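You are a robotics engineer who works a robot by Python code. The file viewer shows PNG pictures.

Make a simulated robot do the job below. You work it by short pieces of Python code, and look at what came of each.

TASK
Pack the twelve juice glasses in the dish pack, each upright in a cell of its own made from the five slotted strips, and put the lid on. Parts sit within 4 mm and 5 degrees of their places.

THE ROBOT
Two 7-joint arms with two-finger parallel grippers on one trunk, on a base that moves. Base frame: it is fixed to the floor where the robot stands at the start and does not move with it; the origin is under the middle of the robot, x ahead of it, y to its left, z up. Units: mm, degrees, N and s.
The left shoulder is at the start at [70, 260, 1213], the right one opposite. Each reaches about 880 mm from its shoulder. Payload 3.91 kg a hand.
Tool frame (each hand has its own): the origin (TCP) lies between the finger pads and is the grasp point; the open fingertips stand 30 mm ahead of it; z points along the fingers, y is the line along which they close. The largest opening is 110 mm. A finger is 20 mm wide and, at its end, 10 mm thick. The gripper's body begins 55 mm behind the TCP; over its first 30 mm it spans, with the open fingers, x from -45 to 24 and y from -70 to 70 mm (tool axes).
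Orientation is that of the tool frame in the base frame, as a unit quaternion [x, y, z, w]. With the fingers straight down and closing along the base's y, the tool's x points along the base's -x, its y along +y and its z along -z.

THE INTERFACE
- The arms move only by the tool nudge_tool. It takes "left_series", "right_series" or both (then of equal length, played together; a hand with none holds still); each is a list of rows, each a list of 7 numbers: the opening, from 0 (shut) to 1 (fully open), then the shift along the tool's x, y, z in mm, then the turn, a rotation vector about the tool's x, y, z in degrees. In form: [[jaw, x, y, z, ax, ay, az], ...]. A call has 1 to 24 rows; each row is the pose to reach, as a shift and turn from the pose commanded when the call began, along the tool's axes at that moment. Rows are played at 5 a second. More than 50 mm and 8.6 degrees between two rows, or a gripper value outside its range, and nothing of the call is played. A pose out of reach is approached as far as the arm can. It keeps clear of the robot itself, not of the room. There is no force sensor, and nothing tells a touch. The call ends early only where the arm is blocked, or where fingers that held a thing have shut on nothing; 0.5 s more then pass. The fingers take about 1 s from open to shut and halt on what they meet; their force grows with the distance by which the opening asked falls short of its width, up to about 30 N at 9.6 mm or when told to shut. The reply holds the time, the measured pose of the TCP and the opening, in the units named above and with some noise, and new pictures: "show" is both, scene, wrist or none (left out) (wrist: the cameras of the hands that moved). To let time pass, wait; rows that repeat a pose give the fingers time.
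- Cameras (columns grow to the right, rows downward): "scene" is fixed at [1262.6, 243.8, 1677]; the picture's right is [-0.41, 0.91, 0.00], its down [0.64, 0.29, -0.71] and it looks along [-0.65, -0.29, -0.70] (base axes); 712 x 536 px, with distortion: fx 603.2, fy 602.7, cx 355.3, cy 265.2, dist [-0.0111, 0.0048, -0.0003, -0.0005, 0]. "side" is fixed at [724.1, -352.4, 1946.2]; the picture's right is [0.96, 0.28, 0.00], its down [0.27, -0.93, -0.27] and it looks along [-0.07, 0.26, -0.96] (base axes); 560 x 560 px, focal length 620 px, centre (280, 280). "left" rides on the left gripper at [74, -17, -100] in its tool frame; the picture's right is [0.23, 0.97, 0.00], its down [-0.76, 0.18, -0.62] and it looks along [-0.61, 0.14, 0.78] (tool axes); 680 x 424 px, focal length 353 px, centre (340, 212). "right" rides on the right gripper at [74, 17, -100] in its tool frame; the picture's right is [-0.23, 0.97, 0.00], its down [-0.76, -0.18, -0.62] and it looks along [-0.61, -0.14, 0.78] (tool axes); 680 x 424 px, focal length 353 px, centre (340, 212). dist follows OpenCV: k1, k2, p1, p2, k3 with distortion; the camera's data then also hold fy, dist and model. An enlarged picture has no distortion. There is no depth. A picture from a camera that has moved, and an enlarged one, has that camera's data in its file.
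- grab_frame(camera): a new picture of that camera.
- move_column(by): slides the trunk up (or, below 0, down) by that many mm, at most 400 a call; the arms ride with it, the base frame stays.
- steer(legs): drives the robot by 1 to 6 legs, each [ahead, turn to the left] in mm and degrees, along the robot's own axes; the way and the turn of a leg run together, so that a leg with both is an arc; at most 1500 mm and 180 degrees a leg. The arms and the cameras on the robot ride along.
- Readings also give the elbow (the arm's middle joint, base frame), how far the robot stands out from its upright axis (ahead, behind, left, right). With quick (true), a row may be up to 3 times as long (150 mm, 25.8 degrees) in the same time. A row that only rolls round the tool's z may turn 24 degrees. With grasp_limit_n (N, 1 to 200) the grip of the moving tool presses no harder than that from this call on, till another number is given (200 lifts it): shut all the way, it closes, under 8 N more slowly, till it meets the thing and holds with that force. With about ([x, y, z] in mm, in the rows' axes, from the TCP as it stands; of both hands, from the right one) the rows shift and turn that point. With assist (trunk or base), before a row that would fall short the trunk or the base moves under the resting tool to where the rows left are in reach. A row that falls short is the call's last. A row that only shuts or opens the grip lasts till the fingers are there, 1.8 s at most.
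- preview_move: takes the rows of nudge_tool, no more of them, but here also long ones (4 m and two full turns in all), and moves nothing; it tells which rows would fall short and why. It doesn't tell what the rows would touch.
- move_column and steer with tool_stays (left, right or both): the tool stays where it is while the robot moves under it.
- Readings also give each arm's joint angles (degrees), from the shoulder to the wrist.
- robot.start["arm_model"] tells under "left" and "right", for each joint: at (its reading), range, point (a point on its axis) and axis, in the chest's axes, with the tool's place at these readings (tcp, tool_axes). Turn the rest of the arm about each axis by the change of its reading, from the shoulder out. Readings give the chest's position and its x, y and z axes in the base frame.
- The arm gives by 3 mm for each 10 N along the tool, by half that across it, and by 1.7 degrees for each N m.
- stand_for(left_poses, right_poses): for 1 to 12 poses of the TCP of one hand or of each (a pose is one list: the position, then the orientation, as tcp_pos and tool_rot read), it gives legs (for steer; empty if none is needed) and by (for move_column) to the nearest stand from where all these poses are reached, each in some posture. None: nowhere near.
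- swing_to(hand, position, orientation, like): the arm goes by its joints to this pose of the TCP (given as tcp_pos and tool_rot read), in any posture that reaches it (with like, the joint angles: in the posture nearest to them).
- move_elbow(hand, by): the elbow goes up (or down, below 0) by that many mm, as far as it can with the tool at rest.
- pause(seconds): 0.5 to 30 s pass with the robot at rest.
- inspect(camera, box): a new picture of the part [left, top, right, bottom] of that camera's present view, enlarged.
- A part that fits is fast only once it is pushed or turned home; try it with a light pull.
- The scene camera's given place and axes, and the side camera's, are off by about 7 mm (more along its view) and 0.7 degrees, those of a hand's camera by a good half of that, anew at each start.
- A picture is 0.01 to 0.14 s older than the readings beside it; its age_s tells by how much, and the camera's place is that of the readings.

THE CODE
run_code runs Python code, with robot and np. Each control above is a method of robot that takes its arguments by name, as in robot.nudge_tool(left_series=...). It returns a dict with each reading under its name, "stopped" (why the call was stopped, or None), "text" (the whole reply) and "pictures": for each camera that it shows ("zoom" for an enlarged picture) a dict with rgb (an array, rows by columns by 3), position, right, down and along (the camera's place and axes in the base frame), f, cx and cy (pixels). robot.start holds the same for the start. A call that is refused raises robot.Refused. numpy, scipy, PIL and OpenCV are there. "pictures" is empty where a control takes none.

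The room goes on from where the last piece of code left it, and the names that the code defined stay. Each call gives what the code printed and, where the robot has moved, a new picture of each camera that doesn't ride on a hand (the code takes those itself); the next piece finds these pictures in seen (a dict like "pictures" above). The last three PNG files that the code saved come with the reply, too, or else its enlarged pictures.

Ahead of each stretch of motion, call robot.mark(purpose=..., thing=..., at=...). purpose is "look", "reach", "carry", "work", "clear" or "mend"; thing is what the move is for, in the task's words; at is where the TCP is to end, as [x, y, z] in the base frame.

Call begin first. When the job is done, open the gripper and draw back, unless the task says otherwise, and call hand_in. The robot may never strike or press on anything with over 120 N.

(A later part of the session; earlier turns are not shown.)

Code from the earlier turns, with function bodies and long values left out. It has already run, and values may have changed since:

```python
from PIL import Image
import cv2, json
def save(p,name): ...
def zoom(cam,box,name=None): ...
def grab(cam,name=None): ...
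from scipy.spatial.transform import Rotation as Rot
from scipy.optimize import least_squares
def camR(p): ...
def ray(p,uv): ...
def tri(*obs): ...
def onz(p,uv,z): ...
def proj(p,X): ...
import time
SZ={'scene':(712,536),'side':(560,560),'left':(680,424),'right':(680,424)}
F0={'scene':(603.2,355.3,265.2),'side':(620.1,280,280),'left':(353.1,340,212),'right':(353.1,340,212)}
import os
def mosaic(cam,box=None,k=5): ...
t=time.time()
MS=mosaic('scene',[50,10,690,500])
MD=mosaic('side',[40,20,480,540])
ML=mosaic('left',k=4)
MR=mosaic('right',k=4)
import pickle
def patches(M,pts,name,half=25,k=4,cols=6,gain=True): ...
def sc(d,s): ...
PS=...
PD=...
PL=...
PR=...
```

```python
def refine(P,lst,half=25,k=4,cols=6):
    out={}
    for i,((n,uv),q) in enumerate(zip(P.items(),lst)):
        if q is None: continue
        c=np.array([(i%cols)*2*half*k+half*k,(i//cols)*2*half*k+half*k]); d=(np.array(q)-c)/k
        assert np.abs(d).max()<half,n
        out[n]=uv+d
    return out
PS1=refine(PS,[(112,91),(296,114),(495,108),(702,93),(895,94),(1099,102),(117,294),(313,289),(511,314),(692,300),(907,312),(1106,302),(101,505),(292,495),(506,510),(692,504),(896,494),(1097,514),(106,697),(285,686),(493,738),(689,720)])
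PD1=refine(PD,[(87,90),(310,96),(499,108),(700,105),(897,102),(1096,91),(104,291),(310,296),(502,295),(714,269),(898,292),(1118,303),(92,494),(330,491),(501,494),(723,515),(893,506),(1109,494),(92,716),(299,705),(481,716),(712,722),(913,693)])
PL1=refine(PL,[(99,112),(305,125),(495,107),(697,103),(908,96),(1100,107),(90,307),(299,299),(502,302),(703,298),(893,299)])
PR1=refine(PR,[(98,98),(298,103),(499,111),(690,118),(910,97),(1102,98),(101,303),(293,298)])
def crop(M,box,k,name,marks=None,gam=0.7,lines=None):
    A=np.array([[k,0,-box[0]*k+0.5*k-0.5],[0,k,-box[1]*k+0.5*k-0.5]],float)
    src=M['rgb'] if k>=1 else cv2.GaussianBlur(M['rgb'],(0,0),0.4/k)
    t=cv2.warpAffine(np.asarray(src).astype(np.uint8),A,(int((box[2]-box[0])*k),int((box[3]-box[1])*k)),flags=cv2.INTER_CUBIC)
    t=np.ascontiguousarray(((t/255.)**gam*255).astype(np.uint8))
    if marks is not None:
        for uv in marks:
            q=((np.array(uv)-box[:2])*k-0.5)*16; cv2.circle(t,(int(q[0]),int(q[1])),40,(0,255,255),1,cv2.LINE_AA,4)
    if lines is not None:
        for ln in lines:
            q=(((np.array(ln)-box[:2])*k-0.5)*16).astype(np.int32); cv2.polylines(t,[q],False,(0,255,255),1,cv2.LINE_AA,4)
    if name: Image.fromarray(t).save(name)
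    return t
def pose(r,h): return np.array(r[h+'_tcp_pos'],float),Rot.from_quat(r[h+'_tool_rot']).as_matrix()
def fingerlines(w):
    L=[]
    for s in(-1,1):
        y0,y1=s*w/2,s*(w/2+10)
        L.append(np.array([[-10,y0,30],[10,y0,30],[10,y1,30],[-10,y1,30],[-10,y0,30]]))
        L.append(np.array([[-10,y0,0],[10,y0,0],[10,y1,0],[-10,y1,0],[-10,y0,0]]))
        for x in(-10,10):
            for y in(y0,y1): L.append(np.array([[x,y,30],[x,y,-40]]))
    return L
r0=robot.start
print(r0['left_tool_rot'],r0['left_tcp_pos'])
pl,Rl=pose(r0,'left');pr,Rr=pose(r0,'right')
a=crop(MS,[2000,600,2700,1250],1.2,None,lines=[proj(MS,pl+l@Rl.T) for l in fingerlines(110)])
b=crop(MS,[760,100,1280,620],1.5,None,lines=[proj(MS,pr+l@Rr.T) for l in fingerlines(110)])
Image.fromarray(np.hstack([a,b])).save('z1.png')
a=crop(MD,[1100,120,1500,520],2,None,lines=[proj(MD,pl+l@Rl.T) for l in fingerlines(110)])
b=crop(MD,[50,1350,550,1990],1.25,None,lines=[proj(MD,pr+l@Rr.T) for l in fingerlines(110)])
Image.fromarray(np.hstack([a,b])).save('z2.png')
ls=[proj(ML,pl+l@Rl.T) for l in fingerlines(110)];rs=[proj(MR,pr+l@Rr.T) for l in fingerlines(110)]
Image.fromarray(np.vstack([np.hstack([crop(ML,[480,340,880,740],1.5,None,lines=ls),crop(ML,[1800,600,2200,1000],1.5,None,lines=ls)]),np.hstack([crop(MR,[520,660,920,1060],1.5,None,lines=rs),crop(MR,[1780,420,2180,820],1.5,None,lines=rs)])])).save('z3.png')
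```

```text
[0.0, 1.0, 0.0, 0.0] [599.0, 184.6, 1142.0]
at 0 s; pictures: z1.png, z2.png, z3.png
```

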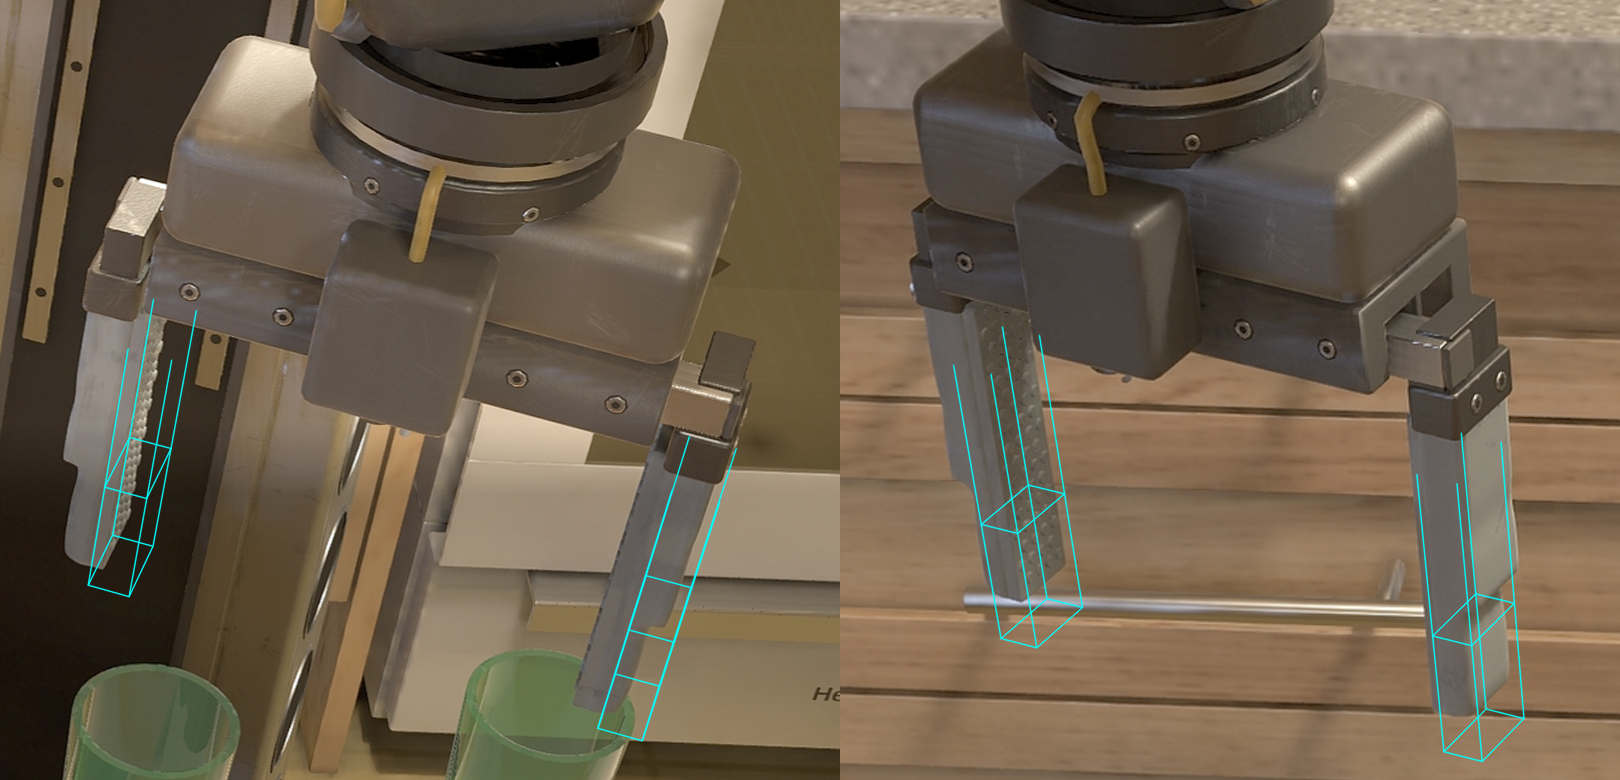

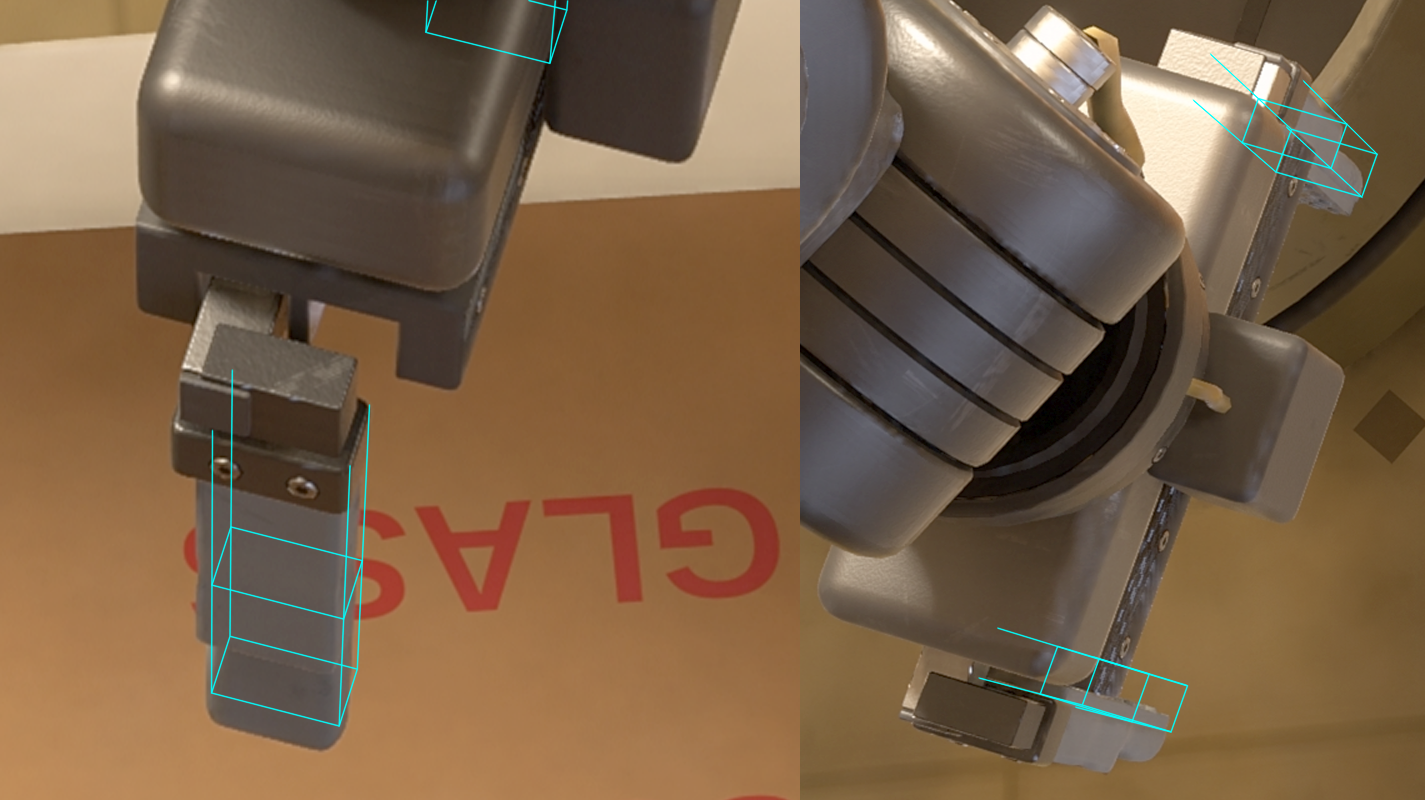

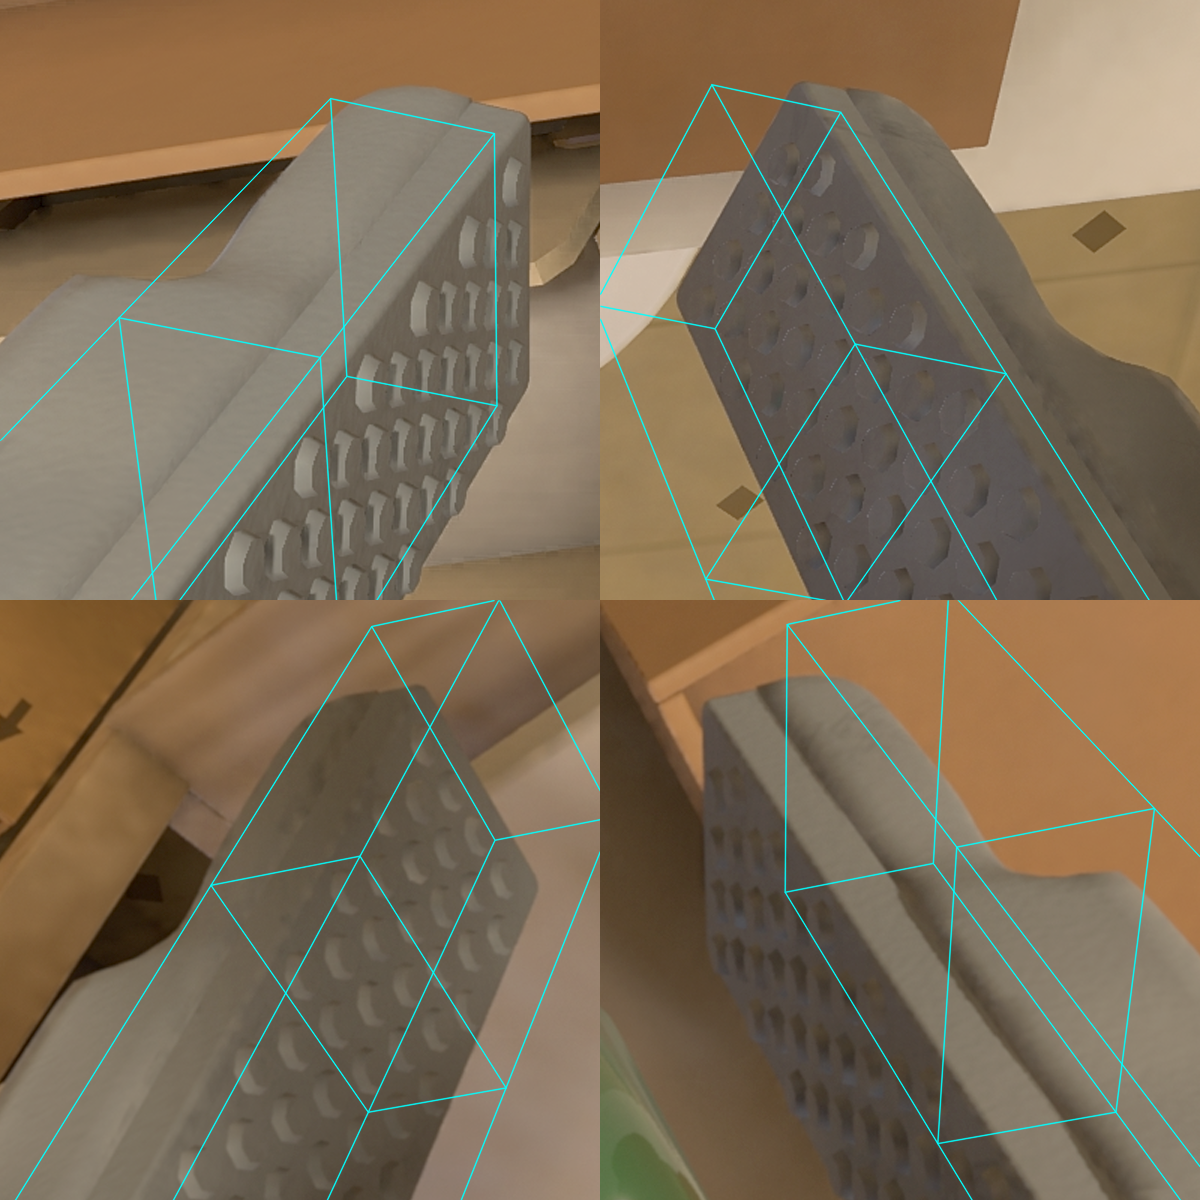

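```python
def meta(M): return {k:v for k,v in M.items() if k!='rgb'}
WO=[] # world obs: (view,name,uv,sigma)
for M,P in((MS,PS1),(MD,PD1),(ML,PL1),(MR,PR1)):
    for n,uv in P.items():
        if n[0]!='s': WO.append((meta(M),n,uv,2.0 if n[0]=='t' or n[-1]=='b' else 1.0))
HO=[] # hand obs: (view,(p,R,w),feature,uv,sigma)
def cu(o,k,q,off=(0,0)): return np.array(o)+(np.array(q)-off)/k
CT={'left':np.array([74,-17,-100.]),'right':np.array([74,17,-100.])}
def toolcam(h):
    s=1 if h=='left' else -1
    r=np.array([s*0.2272,0.9738,0]);a=np.array([-0.6067,s*0.1418,0.7821]);a/=np.linalg.norm(a);r-=a*(r@a);r/=np.linalg.norm(r)
    return dict(position=CT[h],right=r,down=np.cross(a,r),along=a)
def tview(M): return {**meta(M),**toolcam(M['cam'])}
print(toolcam('left'),toolcam('right'))
hl=(pl,Rl,110);hr=(pr,Rr,110);h0=(np.zeros(3),np.eye(3),110)
for q,f in[((189,292),('r',-1,-2)),((283,316),('r',-1,-1)),((517,378),('r',-1,1)),((616,404),('r',-1,2)),((105,569),('t',-1,-1)),((573,704),('t',-1,1))]: HO.append((meta(MS),hl,f,cu((2000,600),1.2,q),1.5 if f[0]=='r' else 3))
for q,f in[((964,262),('r',-1,-2)),((1243,329),('r',-1,1)),((1327,349),('r',-1,2)),((1477,403),('h',-1,1)),((1500,379),('h',1,1)),((1024,601),('t',-1,-1)),((1066,565),('t',1,-1))]: HO.append((meta(MS),hr,f,cu((760,100),1.5,q,(840,0)),1.5 if f[0]!='t' else 3))
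for q,f in[((226,470),('h',1,-1)),((302,488),('h',-1,-1)),((480,304),('r',-1,-2))]: HO.append((meta(MD),hl,f,cu((1100,120),2,q),1.5))
for q,f in[((1293,187),('r',-1,2)),((1256,288),('r',-1,1)),((1164,540),('r',-1,-1)),((1125,647),('r',-1,-2))]: HO.append((meta(MD),hr,f,cu((50,1350),1.25,q,(800,0)),1.5))
for M,P in((ML,PL1),(MR,PR1)):
    for n,j in zip(['s1','s2','s3','s4'],[-2,-1,1,2]): HO.append((tview(M),h0,('r',1,j),P[n],1.5))
for M,o,off,q,f in[(ML,(480,340),(0,0),(529,115),('t',1,-1)),(ML,(480,340),(0,0),(529,392),('t',-1,-1)),(ML,(1800,600),(600,0),(797,79),('t',1,1)),(ML,(1800,600),(600,0),(675,298),('t',-1,1)),
  (MR,(520,660),(0,600),(425,682),('t',1,-1)),(MR,(520,660),(0,600),(540,884),('t',-1,-1)),(MR,(1780,420),(600,600),(703,698),('t',1,1)),(MR,(1780,420),(600,600),(708,960),('t',-1,1))]:
    HO.append((tview(M),h0,f,cu(o,1.5,q,off),3))
CAMS=['scene','side','left','right']
CORR={c:np.zeros(6) for c in CAMS}
def fix(v,c=None,cam=None):
    c=CORR[cam or v['cam']] if c is None else c
    R=camR(v); R2=Rot.from_rotvec(np.radians(c[3:])).as_matrix().T@R
    return {**v,'position':np.array(v['position'])+R.T@c[:3],'right':R2[0],'down':R2[1],'along':R2[2]}
G0=np.array([24,27,50,-65, 5,15,-50, 10,0.3,30.]); GS=np.array([10,10,10,20, 5,5,20, 0.5,0.5,0.5])
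def feat(f,w,g):
    if f[0]=='r': return np.array([f[1]*g[0],np.sign(f[2])*g[abs(f[2])],g[3]])
    if f[0]=='h': return np.array([f[1]*g[4],f[2]*(w/2+g[5]),g[6]])
    return np.array([f[1]*g[7],f[2]*(w/2+g[8]),g[9]])
EQZ=[['bNL','bFL','bFR','bNR'],['lNR','lNL','lFL','lFR'],['AL','AR','BL','BR','CL','CR'],['DL','DR','EN','EF'],['bNRb','bFRb','bFLb','lFRb','lFLb']]
def BA(verbose=True):
    global CORR,GF,WP
    names=sorted({o[1] for o in WO}); X0=[]
    for n in names:
        ob=[(fix(o[0]),o[2]) for o in WO if o[1]==n]
        X0.append(tri(*ob)[0] if len(ob)>1 and n[0]!='f' else onz(*ob[0],0 if n[0]=='f' else 855))
    x0=np.concatenate([CORR[c] for c in CAMS]+[G0,np.ravel(X0)])
    def res(x,det=False):
        C={c:x[6*i:6*i+6] for i,c in enumerate(CAMS)};g=x[24:34];X=dict(zip(names,x[34:].reshape(-1,3)));r=[];cache={}
        def fv(v):
            key=(v['cam'],tuple(v['position']),v['cx'],v['cy'],v['f'])
            if key not in cache: cache[key]=fix(v,C[v['cam']])
            return cache[key]
        for v,n,uv,s in WO:
            e=proj(fv(v),X[n])[0]-uv; r.append(e/s)
            if det and np.abs(e/s).max()>1.3: print(v['cam'],n,e)
        for v,(p,R,w),f,uv,s in HO:
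            e=proj(fv(v),p+R@feat(f,w,g))[0]-uv; r.append(e/s)
            if det and np.abs(e/s).max()>1.3: print(v['cam'],f,e)
        for c in CAMS:
            k=1 if c in('scene','side') else .6
            r.append(C[c]/np.array([5,5,8,.5,.5,.5])/k)
        r.append((g-G0)/GS)
        for grp in EQZ:
            z=np.array([X[n][2] for n in grp if n in X]); r.append((z-z.mean())/0.2)
        for n in names:
            if n[-1]=='b' and n[:-1] in X: r.append((X[n][:2]-X[n[:-1]][:2])/0.2)
            if n[0]=='f': r.append([X[n][2]/0.5])
        return np.concatenate(r)
    s=least_squares(res,x0,loss='soft_l1',f_scale=2,x_scale='jac'); x=s.x
    cov=np.linalg.pinv(s.jac.T@s.jac); sd=np.sqrt(np.diag(cov))
    res(x,True); CORR={c:x[6*i:6*i+6] for i,c in enumerate(CAMS)};GF=x[24:34];WP=dict(zip(names,x[34:].reshape(-1,3)))
    with np.printoptions(precision=2):
        print('cost',s.cost,len(s.fun),len(x))
        for i,c in enumerate(CAMS): print(c,CORR[c],sd[6*i:6*i+6])
        print(GF)
    if verbose:
        for i,n in enumerate(names):
            if n[0]!='f': print(n,WP[n],sd[34+3*i:37+3*i])
BA()
```

```text
{'position': array([  74.,  -17., -100.]), 'right': array([ 0.2,  1. , -0. ]), 'down': array([-0.8,  0.2, -0.6]), 'along': array([-0.6,  0.1,  0.8])} {'position': array([  74.,   17., -100.]), 'right': array([-0.2,  1. ,  0. ]), 'down': array([-0.8, -0.2, -0.6]), 'along': array([-0.6, -0.1,  0.8])}
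cost 20.303809642512608 251 109
scene [-0.27  2.02 -6.91 -0.39  0.33 -0.45] [0.99 0.96 0.72 0.06 0.06 0.03]
side [ 1.08 -2.26  4.15  0.19  0.01 -0.06] [1.22 0.77 0.82 0.05 0.08 0.04]
left [-3.85  1.2   3.38  0.02  0.14  0.  ] [0.1  0.41 0.55 0.1  0.04 0.04]
right [ 3.74 -3.59 -3.25  0.18  0.27  0.49] [0.14 0.42 0.56 0.1  0.06 0.05]
[ 23.35  25.23  45.99 -64.42   5.43  16.27 -49.18   9.86   0.87  29.96]
AL [685.8 142.6 910.8] [0.4 0.3 0.7]
AR [ 784.9 -108.7  910.7] [0.5 0.3 0.7]
BL [769.4 175.6 910.8] [0.5 0.3 0.7]
BR [868.9 -75.5 910.8] [0.5 0.3 0.7]
CL [840.8  42.8 910.8] [0.5 0.3 0.7]
CR [ 915.2 -145.   910.7] [0.5 0.4 0.7]
DL [ 922.2 -107.4  910.7] [0.5 0.4 0.7]
DR [ 996.3 -295.2  910.7] [0.5 0.4 0.7]
EF [ 905.4 -363.8  910.7] [0.5 0.4 0.7]
EN [ 717.6 -437.9  910.7] [0.5 0.4 0.7]
bFL [650.5 134.  942.4] [0.4 0.2 0.7]
bFLb [650.4 134.  850.8] [0.5 0.3 1. ]
bFR [ 753.1 -126.4  942.4] [0.4 0.3 0.7]
bFRb [ 753.1 -126.3  850.8] [0.5 0.4 1. ]
bNL [453.   56.1 942.3] [0.6 0.3 0.7]
bNR [ 555.8 -204.6  942.2] [0.4 0.3 0.7]
bNRb [ 555.9 -204.6  850.8] [0.5 0.3 1. ]
lFL [703.3 421.8 882.2] [0.5 0.4 0.8]
lFLb [703.3 421.8 850.8] [0.6 0.5 0.9]
lFR [780.2 211.7 882.1] [0.5 0.3 0.7]
lFRb [780.2 211.8 850.8] [0.5 0.3 0.9]
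lNL [429.  321.6 882.1] [0.7 0.5 0.8]
lNR [505.9 111.9 882.1] [0.6 0.4 0.8]
tFR [1015.6 -324.2  848.9] [0.7 0.7 1.3]
tNR [ 644.2 -471.   848.3] [0.7 0.6 1.2]
at 0 s; pictures: none, as the robot has not moved
```

```python
def boxframe():
    global BC,BA_,U,V
    BC=np.mean([WP[n] for n in EQZ[0]],0);BC[2]=0
    u=WP['bFL']+WP['bFR']-WP['bNL']-WP['bNR'];v=WP['bFL']+WP['bNL']-WP['bFR']-WP['bNR']
    BA_=np.degrees(np.arctan2(u[1]-v[0],u[0]+v[1]));a=np.radians(BA_);U=np.array([np.cos(a),np.sin(a),0]);V=np.array([-np.sin(a),np.cos(a),0])
boxframe();Z=np.array([0,0,1.])
def W(u,v,z): return BC+U*u+V*v+Z*z
def B(X): X=np.array(X)-BC; return np.array([X@U,X@V,X[2]])
print(BC,BA_)
for n in WP: print(n,B(WP[n]))
FS,FD,FL,FR=fix(MS),fix(MD),fix(ML),fix(MR)
gs=[((283,468),(402,838)),((404,471),(388,702)),((393,532),(482,688)),((383,610),(591,670)),((429,695),(680,602)),((296,583),(569,768)),((253,670),(686,771)),((178,574),(578,897)),((147,648),(676,887)),((115,720),(765,881)),((852,481),(345,254)),((983,476),(322,139))]
G=[]
for a,b in gs:
    X,e=tri((FS,np.array(a)*2.5),(FD,np.array(b)*2.5));G.append(X);print(X,B(X),e)
th=np.linspace(0,2*np.pi,73)
def circ(c,r): return np.array(c)+np.stack([r*np.cos(th),r*np.sin(th),0*th],1)
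crop(MS,[150,1080,1200,2050],1.2,'z1.png',lines=[proj(FS,circ(g,25)) for g in G])
a=crop(MS,[1100,1230,1300,1560],3,None,gam=.5);b=crop(MS,[1830,1250,2030,1580],3,None,gam=.5)
Image.fromarray(np.hstack([a,b])).save('z2.png')
crop(MD,[930,760,1250,940],4,'z3.png',gam=.5)
```

```text
[603.1 -35.2   0. ] 21.54515157993093
AL [142.3 135.  910.8]
AR [ 142.1 -135.1  910.7]
BL [232.1 135.  910.8]
BR [ 232.4 -135.1  910.8]
CL [249.8 -14.7 910.8]
CR [ 249.9 -216.7  910.7]
DL [ 270.3 -184.3  910.7]
DR [ 270.2 -386.2  910.7]
EF [ 160.5 -416.6  910.7]
EN [ -41.4 -416.6  910.7]
bFL [106.2 140.  942.4]
bFLb [106.2 140.  850.8]
bFR [ 106.  -139.9  942.4]
bFRb [ 106.  -139.8  850.8]
bNL [-106.1  140.1  942.3]
bNR [-106.2 -140.2  942.2]
bNRb [-106.1 -140.2  850.8]
lFL [261.  388.3 882.2]
lFLb [261.  388.3 850.8]
lFR [255.4 164.6 882.1]
lFRb [255.4 164.7 850.8]
lNL [-30.8 395.8 882.1]
lNR [-36.3 172.5 882.1]
tFR [ 277.5 -420.3  848.9]
tNR [-121.7 -420.4  848.3]
[ 660.1 -345.7  931.1] [ -61.  -309.8  931.1] [1.0, 1.0]
[ 616.8 -245.9  929.8] [ -64.6 -201.   929.8] [0.3, 0.3]
[ 687.3 -213.8  930.8] [  12.8 -197.   930.8] [0.5, 0.5]
[ 768.1 -174.3  933.2] [ 102.5 -190.   933.2] [0.5, 0.5]
[824.7 -98.5 932. ] [ 182.9 -140.2  932. ] [0.5, 0.5]
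[ 771.8 -255.5  931.3] [  76.  -266.8  931.3] [0.1, 0.1]
[ 862.  -231.8  934.3] [ 168.6 -278.   934.3] [0.2, 0.2]
[ 804.5 -349.3  931.6] [  72.  -366.1  931.6] [0.1, 0.1]
[ 876.7 -321.1  931.5] [ 149.5 -366.4  931.5] [0.7, 0.7]
[ 941.9 -297.   933.2] [ 219.  -367.9  933.2] [0.3, 0.3]
[459.6 127.2 931.5] [-73.8 203.7 931.5] [0.4, 0.4]
[402.9 233.3 931.4] [-87.6 323.2 931.4] [0.4, 0.4]
at 0 s; pictures: z1.png, z2.png, z3.png
```

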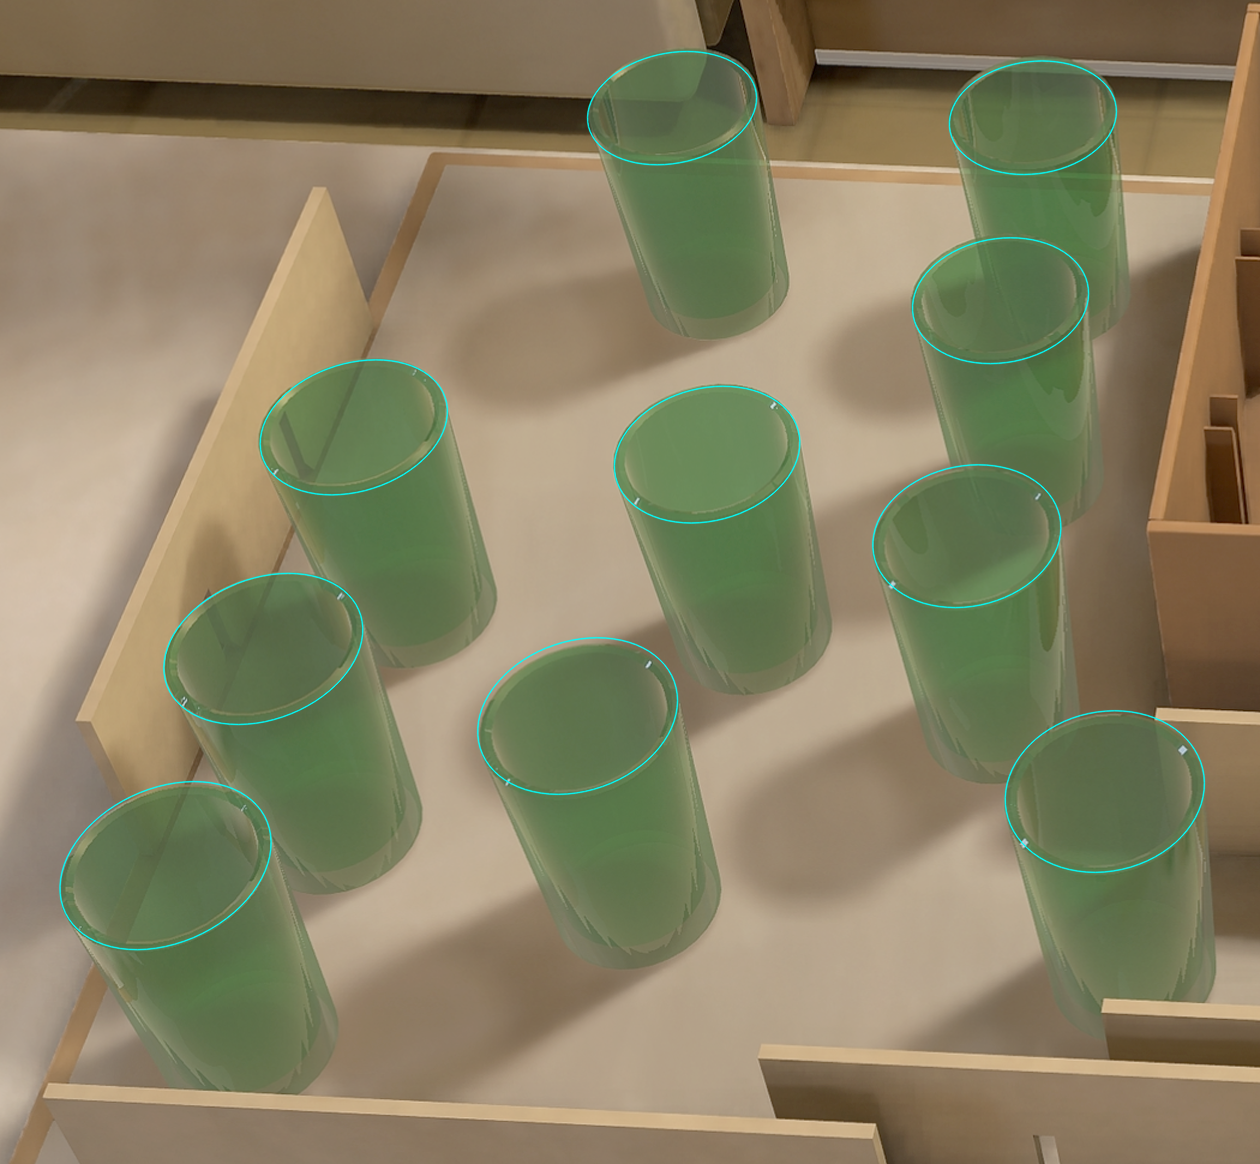

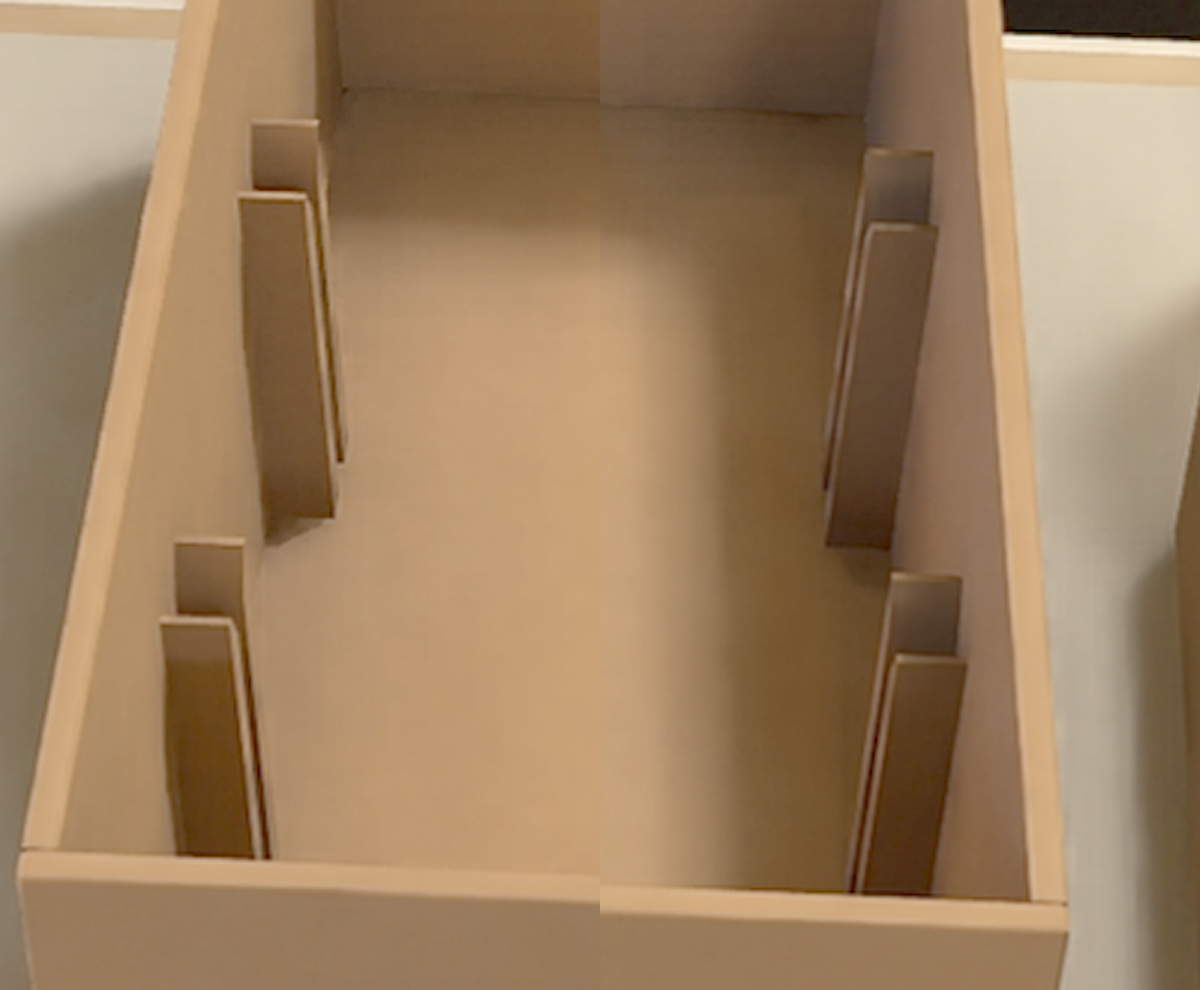

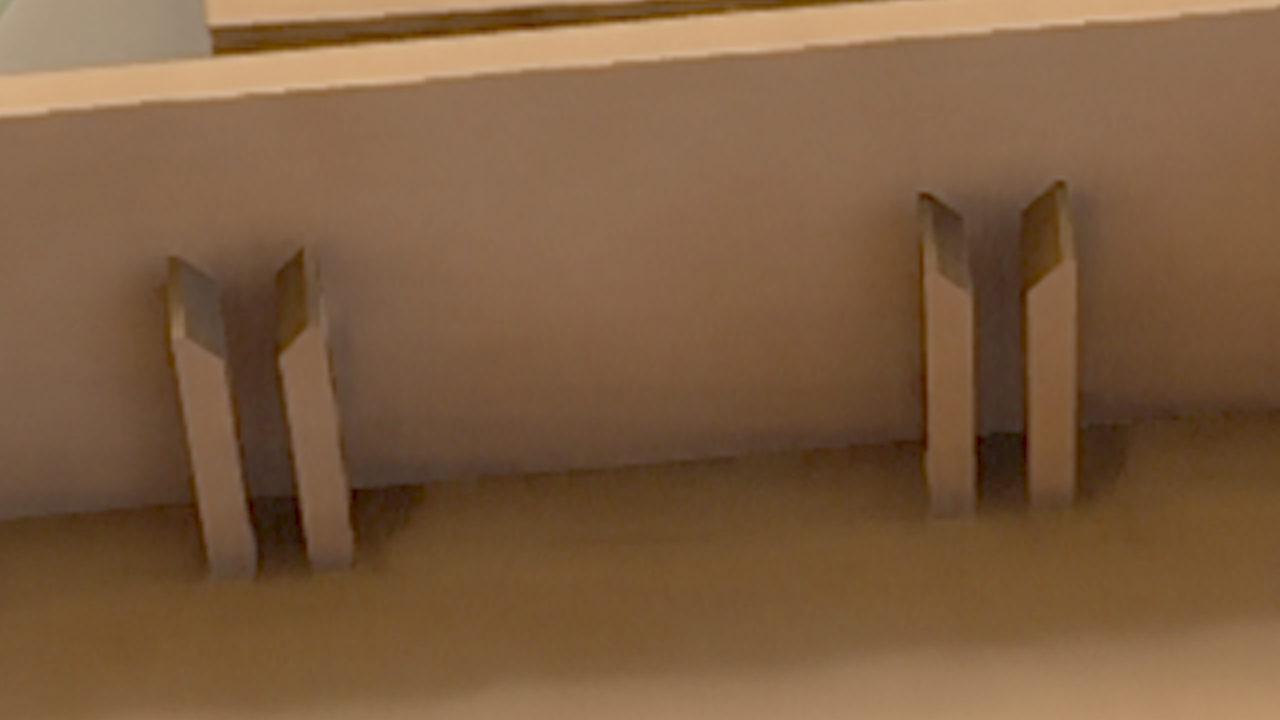

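```python
from scipy.ndimage import map_coordinates
def onplane(p,uv,n,d):
    o,r=ray(p,uv); return o+r*(d-(o-BC)@n)/(r@n)
def sample(M,uv):
    im=M['rgb']; return np.stack([map_coordinates(im[...,c],[uv[...,1]-.5,uv[...,0]-.5],order=1,output=float) for c in range(3)],-1)
def fitrim(M,c,z,r=25,rng=3):
    c=np.array([c[0],c[1],z])
    for it in range(3):
        rs=np.linspace(r-rng,r+rng,41);P=[]
        for t in th[:-1]:
            d=np.array([np.cos(t),np.sin(t),0]);s=sample(M,proj(M,c+rs[:,None]*d))
            g=(s[:,0]-s[:,1])/(s[:,0]+s[:,1]+1); g=np.convolve(g,[1,1,1,0,-1,-1,-1],'valid'); P.append(c+d*rs[3+np.argmax(g)])
        P=np.array(P);s=least_squares(lambda x:np.hypot(P[:,0]-x[0],P[:,1]-x[1])-x[2],[c[0],c[1],r],loss='cauchy',f_scale=.2)
        c[:2]=s.x[:2];r=s.x[2];rng=1.5
    return c,r,np.median(np.abs(s.fun))
G2=[]
for g,(a,b) in zip(G,gs):
    c,r,e=fitrim(FD,onz(FD,np.array(b)*2.5,930.7),930.7);c2,r2,e2=fitrim(FS,c,930.7)
    print(B(c),round(r,2),round(e,2),B(c2),round(r2,2),round(e2,2));G2.append(B((2*c+c2)/3))
for q in [(182,335),(320,322),(930,268),(1072,257)]:
    print('guide',[B(onz(FD,cu((930,760),4,q),z)) for z in(905,910)])
for a,b in [((866,150),(182,335)),((872,228),(320,322)),((891,574),(930,268)),((896,657),(1072,257))]:
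    X,e=tri((FS,cu((1830,1250),3,a,(600,0))),(FD,cu((930,760),4,b)));print(B(X),e)
print('floor',B(onplane(FS,cu((1830,1250),3,(866,116),(600,0)),U,-102)),B(onplane(FD,cu((930,760),4,(600,468)),V,136)))
print([B(onplane(FD,cu((930,760),4,q),V,128)) for q in[(225,358),(279,354),(972,292),(1026,290),(212,578),(352,567)]])
def ortho(M,o,a,b,ra,rb,k=4):
    s=np.arange(ra[0],ra[1],1/k)+.5/k;t=np.arange(rb[1],rb[0],-1/k)-.5/k
    X=o+s[None,:,None]*a+t[:,None,None]*b
    uv=proj(M,X.reshape(-1,3)).reshape(len(t),len(s),2).astype(np.float32)-.5
    im=cv2.remap(np.asarray(M['rgb']).astype(np.uint8),uv[...,0],uv[...,1],cv2.INTER_CUBIC)
    return np.ascontiguousarray(((im/255.)**.7*255).astype(np.uint8))
Image.fromarray(np.vstack([ortho(FS,W(144.5,0,0),V,Z,(-150,150),(840,920)),ortho(FS,W(272.5,-285.2,0),V,Z,(-150,150),(840,920)),ortho(FS,W(252.2,-115.7,0),V,Z,(-150,150),(840,920))])).save('z1.png')
Image.fromarray(ortho(FD,W(0,0,850.6),U,V,(-160,340),(-460,480),1.5)).save('z2.png')
Image.fromarray(ortho(FD,W(0,0,910.7),U,V,(120,300),(-260,20),4)).save('z3.png')
```

```text
[ -61.4 -309.4  930.7] 24.83 0.01 [ -62.4 -309.6  930.7] 25.47 0.34
[ -64.  -200.3  930.7] 24.93 0.07 [ -65.8 -201.2  930.7] 25.05 0.32
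[  12.9 -196.7  930.7] 24.95 0.08 [  11.7 -197.7  930.7] 24.82 0.25
[ 103.5 -189.5  930.7] 24.93 0.07 [ 102.1 -190.3  930.7] 24.91 0.22
[ 184.7 -139.5  930.7] 24.83 0.06 [ 183.  -140.4  930.7] 24.98 0.13
[  76.5 -266.7  930.7] 24.85 0.07 [  75.  -267.4  930.7] 24.94 0.08
[ 169.5 -277.6  930.7] 24.84 0.06 [ 167.9 -278.3  930.7] 24.98 0.08
[  72.4 -366.5  930.7] 24.89 0.07 [  71.1 -367.   930.7] 24.92 0.17
[ 150.4 -365.7  930.7] 24.84 0.06 [ 149.  -366.3  930.7] 24.97 0.2
[ 219.9 -367.8  930.7] 24.86 0.07 [ 218.4 -368.6  930.7] 24.87 0.22
[-73.8 204.2 930.7] 24.81 0.07 [-75.7 203.5 930.7] 25.44 0.15
[-87.8 324.3 930.7] 24.88 0.08 [-89.1 323.4 930.7] 24.96 0.16
guide [array([-40.3, 131.1, 905. ]), array([-40.1, 128.9, 910. ])]
guide [array([-27.8, 131.2, 905. ]), array([-27.6, 129. , 910. ])]
guide [array([ 27.8, 131.4, 905. ]), array([ 27.6, 129.2, 910. ])]
guide [array([ 40.7, 131.3, 905. ]), array([ 40.5, 129.1, 910. ])]
[-40.  128.2 911.1] [0.2, 0.2]
[-27.5 128.4 910.6] [0.3, 0.3]
[ 27.7 128.3 911.1] [0.4, 0.4]
[ 40.5 128.2 911.3] [0.3, 0.3]
floor [-102.   136.4  854.5] [ -3.7 136.  855.9]
[array([-36.6, 128. , 906.2]), array([-31.7, 128. , 906. ]), array([ 31.3, 128. , 906.6]), array([ 36.2, 128. , 906. ]), array([-41.1, 128. , 856.4]), array([-27.8, 128. , 856.2])]
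at 0 s; pictures: z1.png, z2.png, z3.png
```

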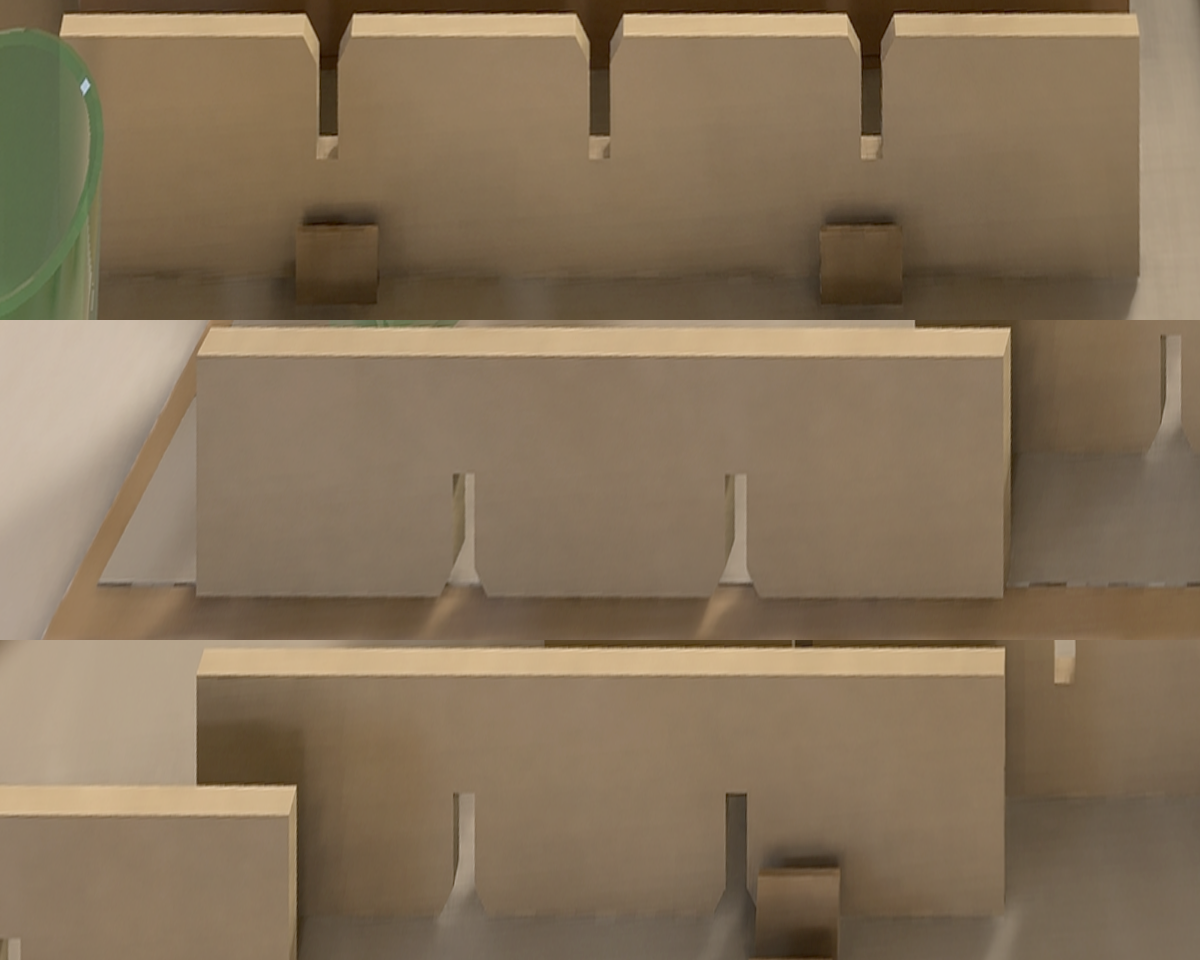

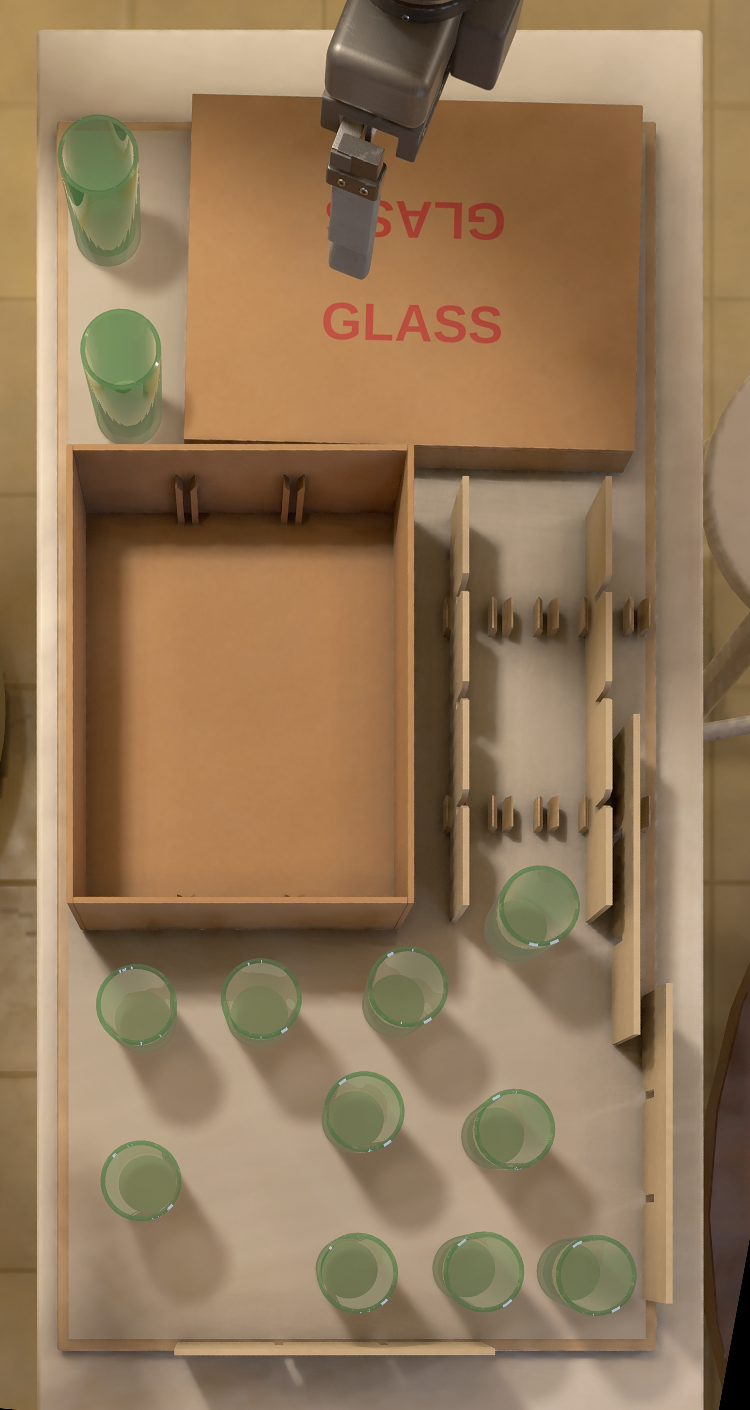

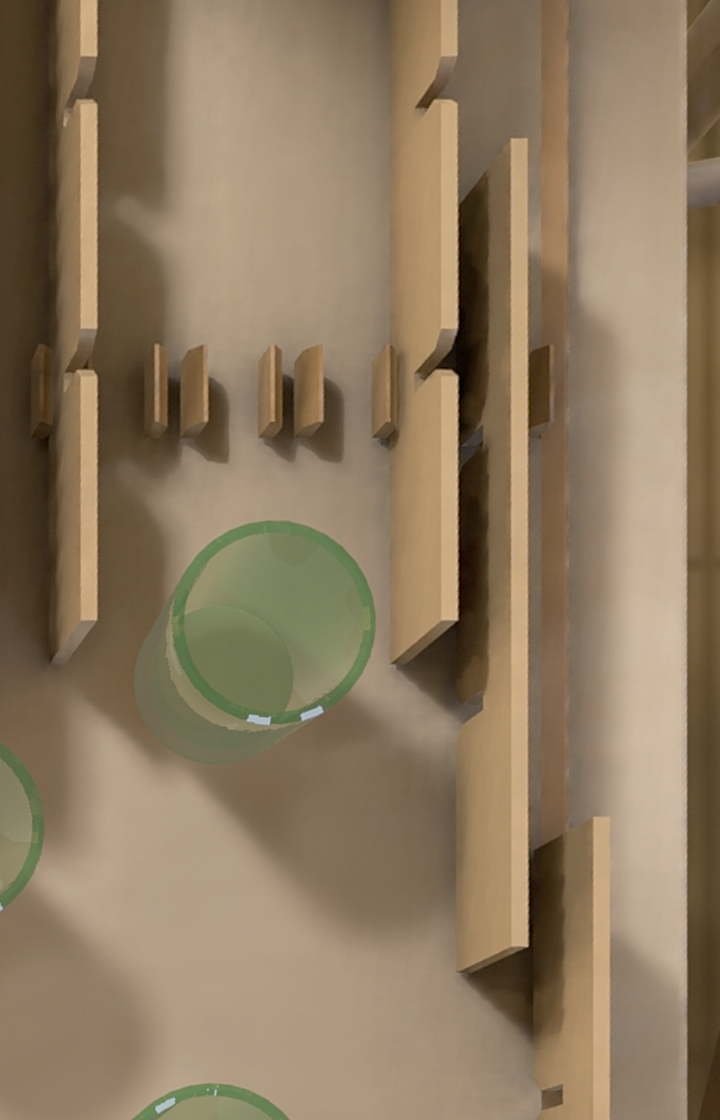

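```python
G2=[]
for g,(a,b) in zip(G,gs):
    c,r,e=fitrim(FD,onz(FD,np.array(b)*2.5,932.6),932.6);c2,r2,e2=fitrim(FS,c,932.6)
    G2.append(B((2*c+c2)/3));print(len(G2)-1,G2[-1],B(c)-B(c2))
G2=np.array(G2)
def Rdown(yaw): return Rot.from_euler('z',yaw,degrees=True).as_matrix()@np.diag([-1.,1,-1])
def Rb(yaw): return Rdown(BA_+yaw)
def P7(p,R): return [float(x) for x in list(p)+list(Rot.from_matrix(R).as_quat())]
print(B([0,0,0]))
# base outline, floor things
for z in(0,100,200,250,300):
    P=np.array([onz(FD,np.array(q)*2.5,z) for q in[(0,335),(90,317),(160,330),(215,362),(262,420),(278,490),(262,565),(220,620)]])
    s=least_squares(lambda x:np.hypot(P[:,0]-x[0],P[:,1]-x[1])-x[2],[0,0,280]);print(z,s.x)
for q in[(163,167),(333,314)]: print('cans',B(onz(FR,np.array(q)*2,0)))
for q in[(388,255),(690,0)]: print('shelf',[B(onz(FR,np.array(q)*2,z)) for z in(0,200,400)])
print('edge',B(onz(FR,np.array((420,382))*2,845)),B(onz(FR,np.array((103,610))*2,845)))
rp=[P7(W(270,-285,919),Rb(90)),P7(W(250,-116,919),Rb(90)),P7(W(60,-417,919),Rb(0)),P7(W(219,-368,945),Rb(0)),P7(W(-68,102,950),Rb(45)),P7(W(-36,172,885),Rb(36)),P7(W(232,0,919),Rb(90))]
lp=[P7(W(261,388,885),Rb(36)),P7(W(-112,146,950),Rb(-53)),P7(W(-88,324,945),Rb(0))]
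print(robot.stand_for(left_poses=lp,right_poses=rp)['text'])
print(robot.stand_for(right_poses=rp[:4])['text'])
```

```text
0 [ -61.  -309.3  932.6] [-0.7 -0.5  0. ]
1 [ -63.9 -200.6  932.6] [-0.1  0.   0. ]
2 [  13.  -197.1  932.6] [-0.4  0.5  0. ]
3 [ 103.4 -189.8  932.6] [-0.4  0.1  0. ]
4 [ 184.4 -139.9  932.6] [-0.   0.1  0. ]
5 [  76.4 -266.8  932.6] [-0.3 -0.1  0. ]
6 [ 169.3 -277.6  932.6] [-0.1 -0.1  0. ]
7 [  72.4 -366.3  932.6] [-0.5 -0.3  0. ]
8 [ 150.2 -365.6  932.6] [-0.3 -0.3  0. ]
9 [ 219.6 -367.7  932.6] [-0.2 -0.1  0. ]
10 [-73.7 203.1 932.6] [-0.   0.2  0. ]
11 [-87.5 322.9 932.6] [-0.6  0.4  0. ]
[-548.   254.2    0. ]
0 [-70.2  23.4 324.4]
100 [-29.3   4.2 307.7]
200 [ 11.6 -15.  291. ]
250 [ 32.  -24.5 282.7]
300 [ 52.4 -34.1 274.3]
cans [ -443.2 -1111.3     0. ]
cans [  -87.8 -1108.7     0. ]
shelf [array([-109.8, -921.2,    0. ]), array([-136.2, -797.2,  200. ]), array([-162.6, -673.1,  400. ])]
shelf [array([-126.8, -221.5,    0. ]), array([-150.5, -210. ,  200. ]), array([-174.2, -198.5,  400. ])]
edge [-146.1 -451.9  845. ] [-137.7 -872.9  845. ]
legs: None
by: None
legs: [[0.0, -26.6], [167.7, 0.0], [0.0, 86.6]]
by: -100.0
at 0 s; pictures: scene, side
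```

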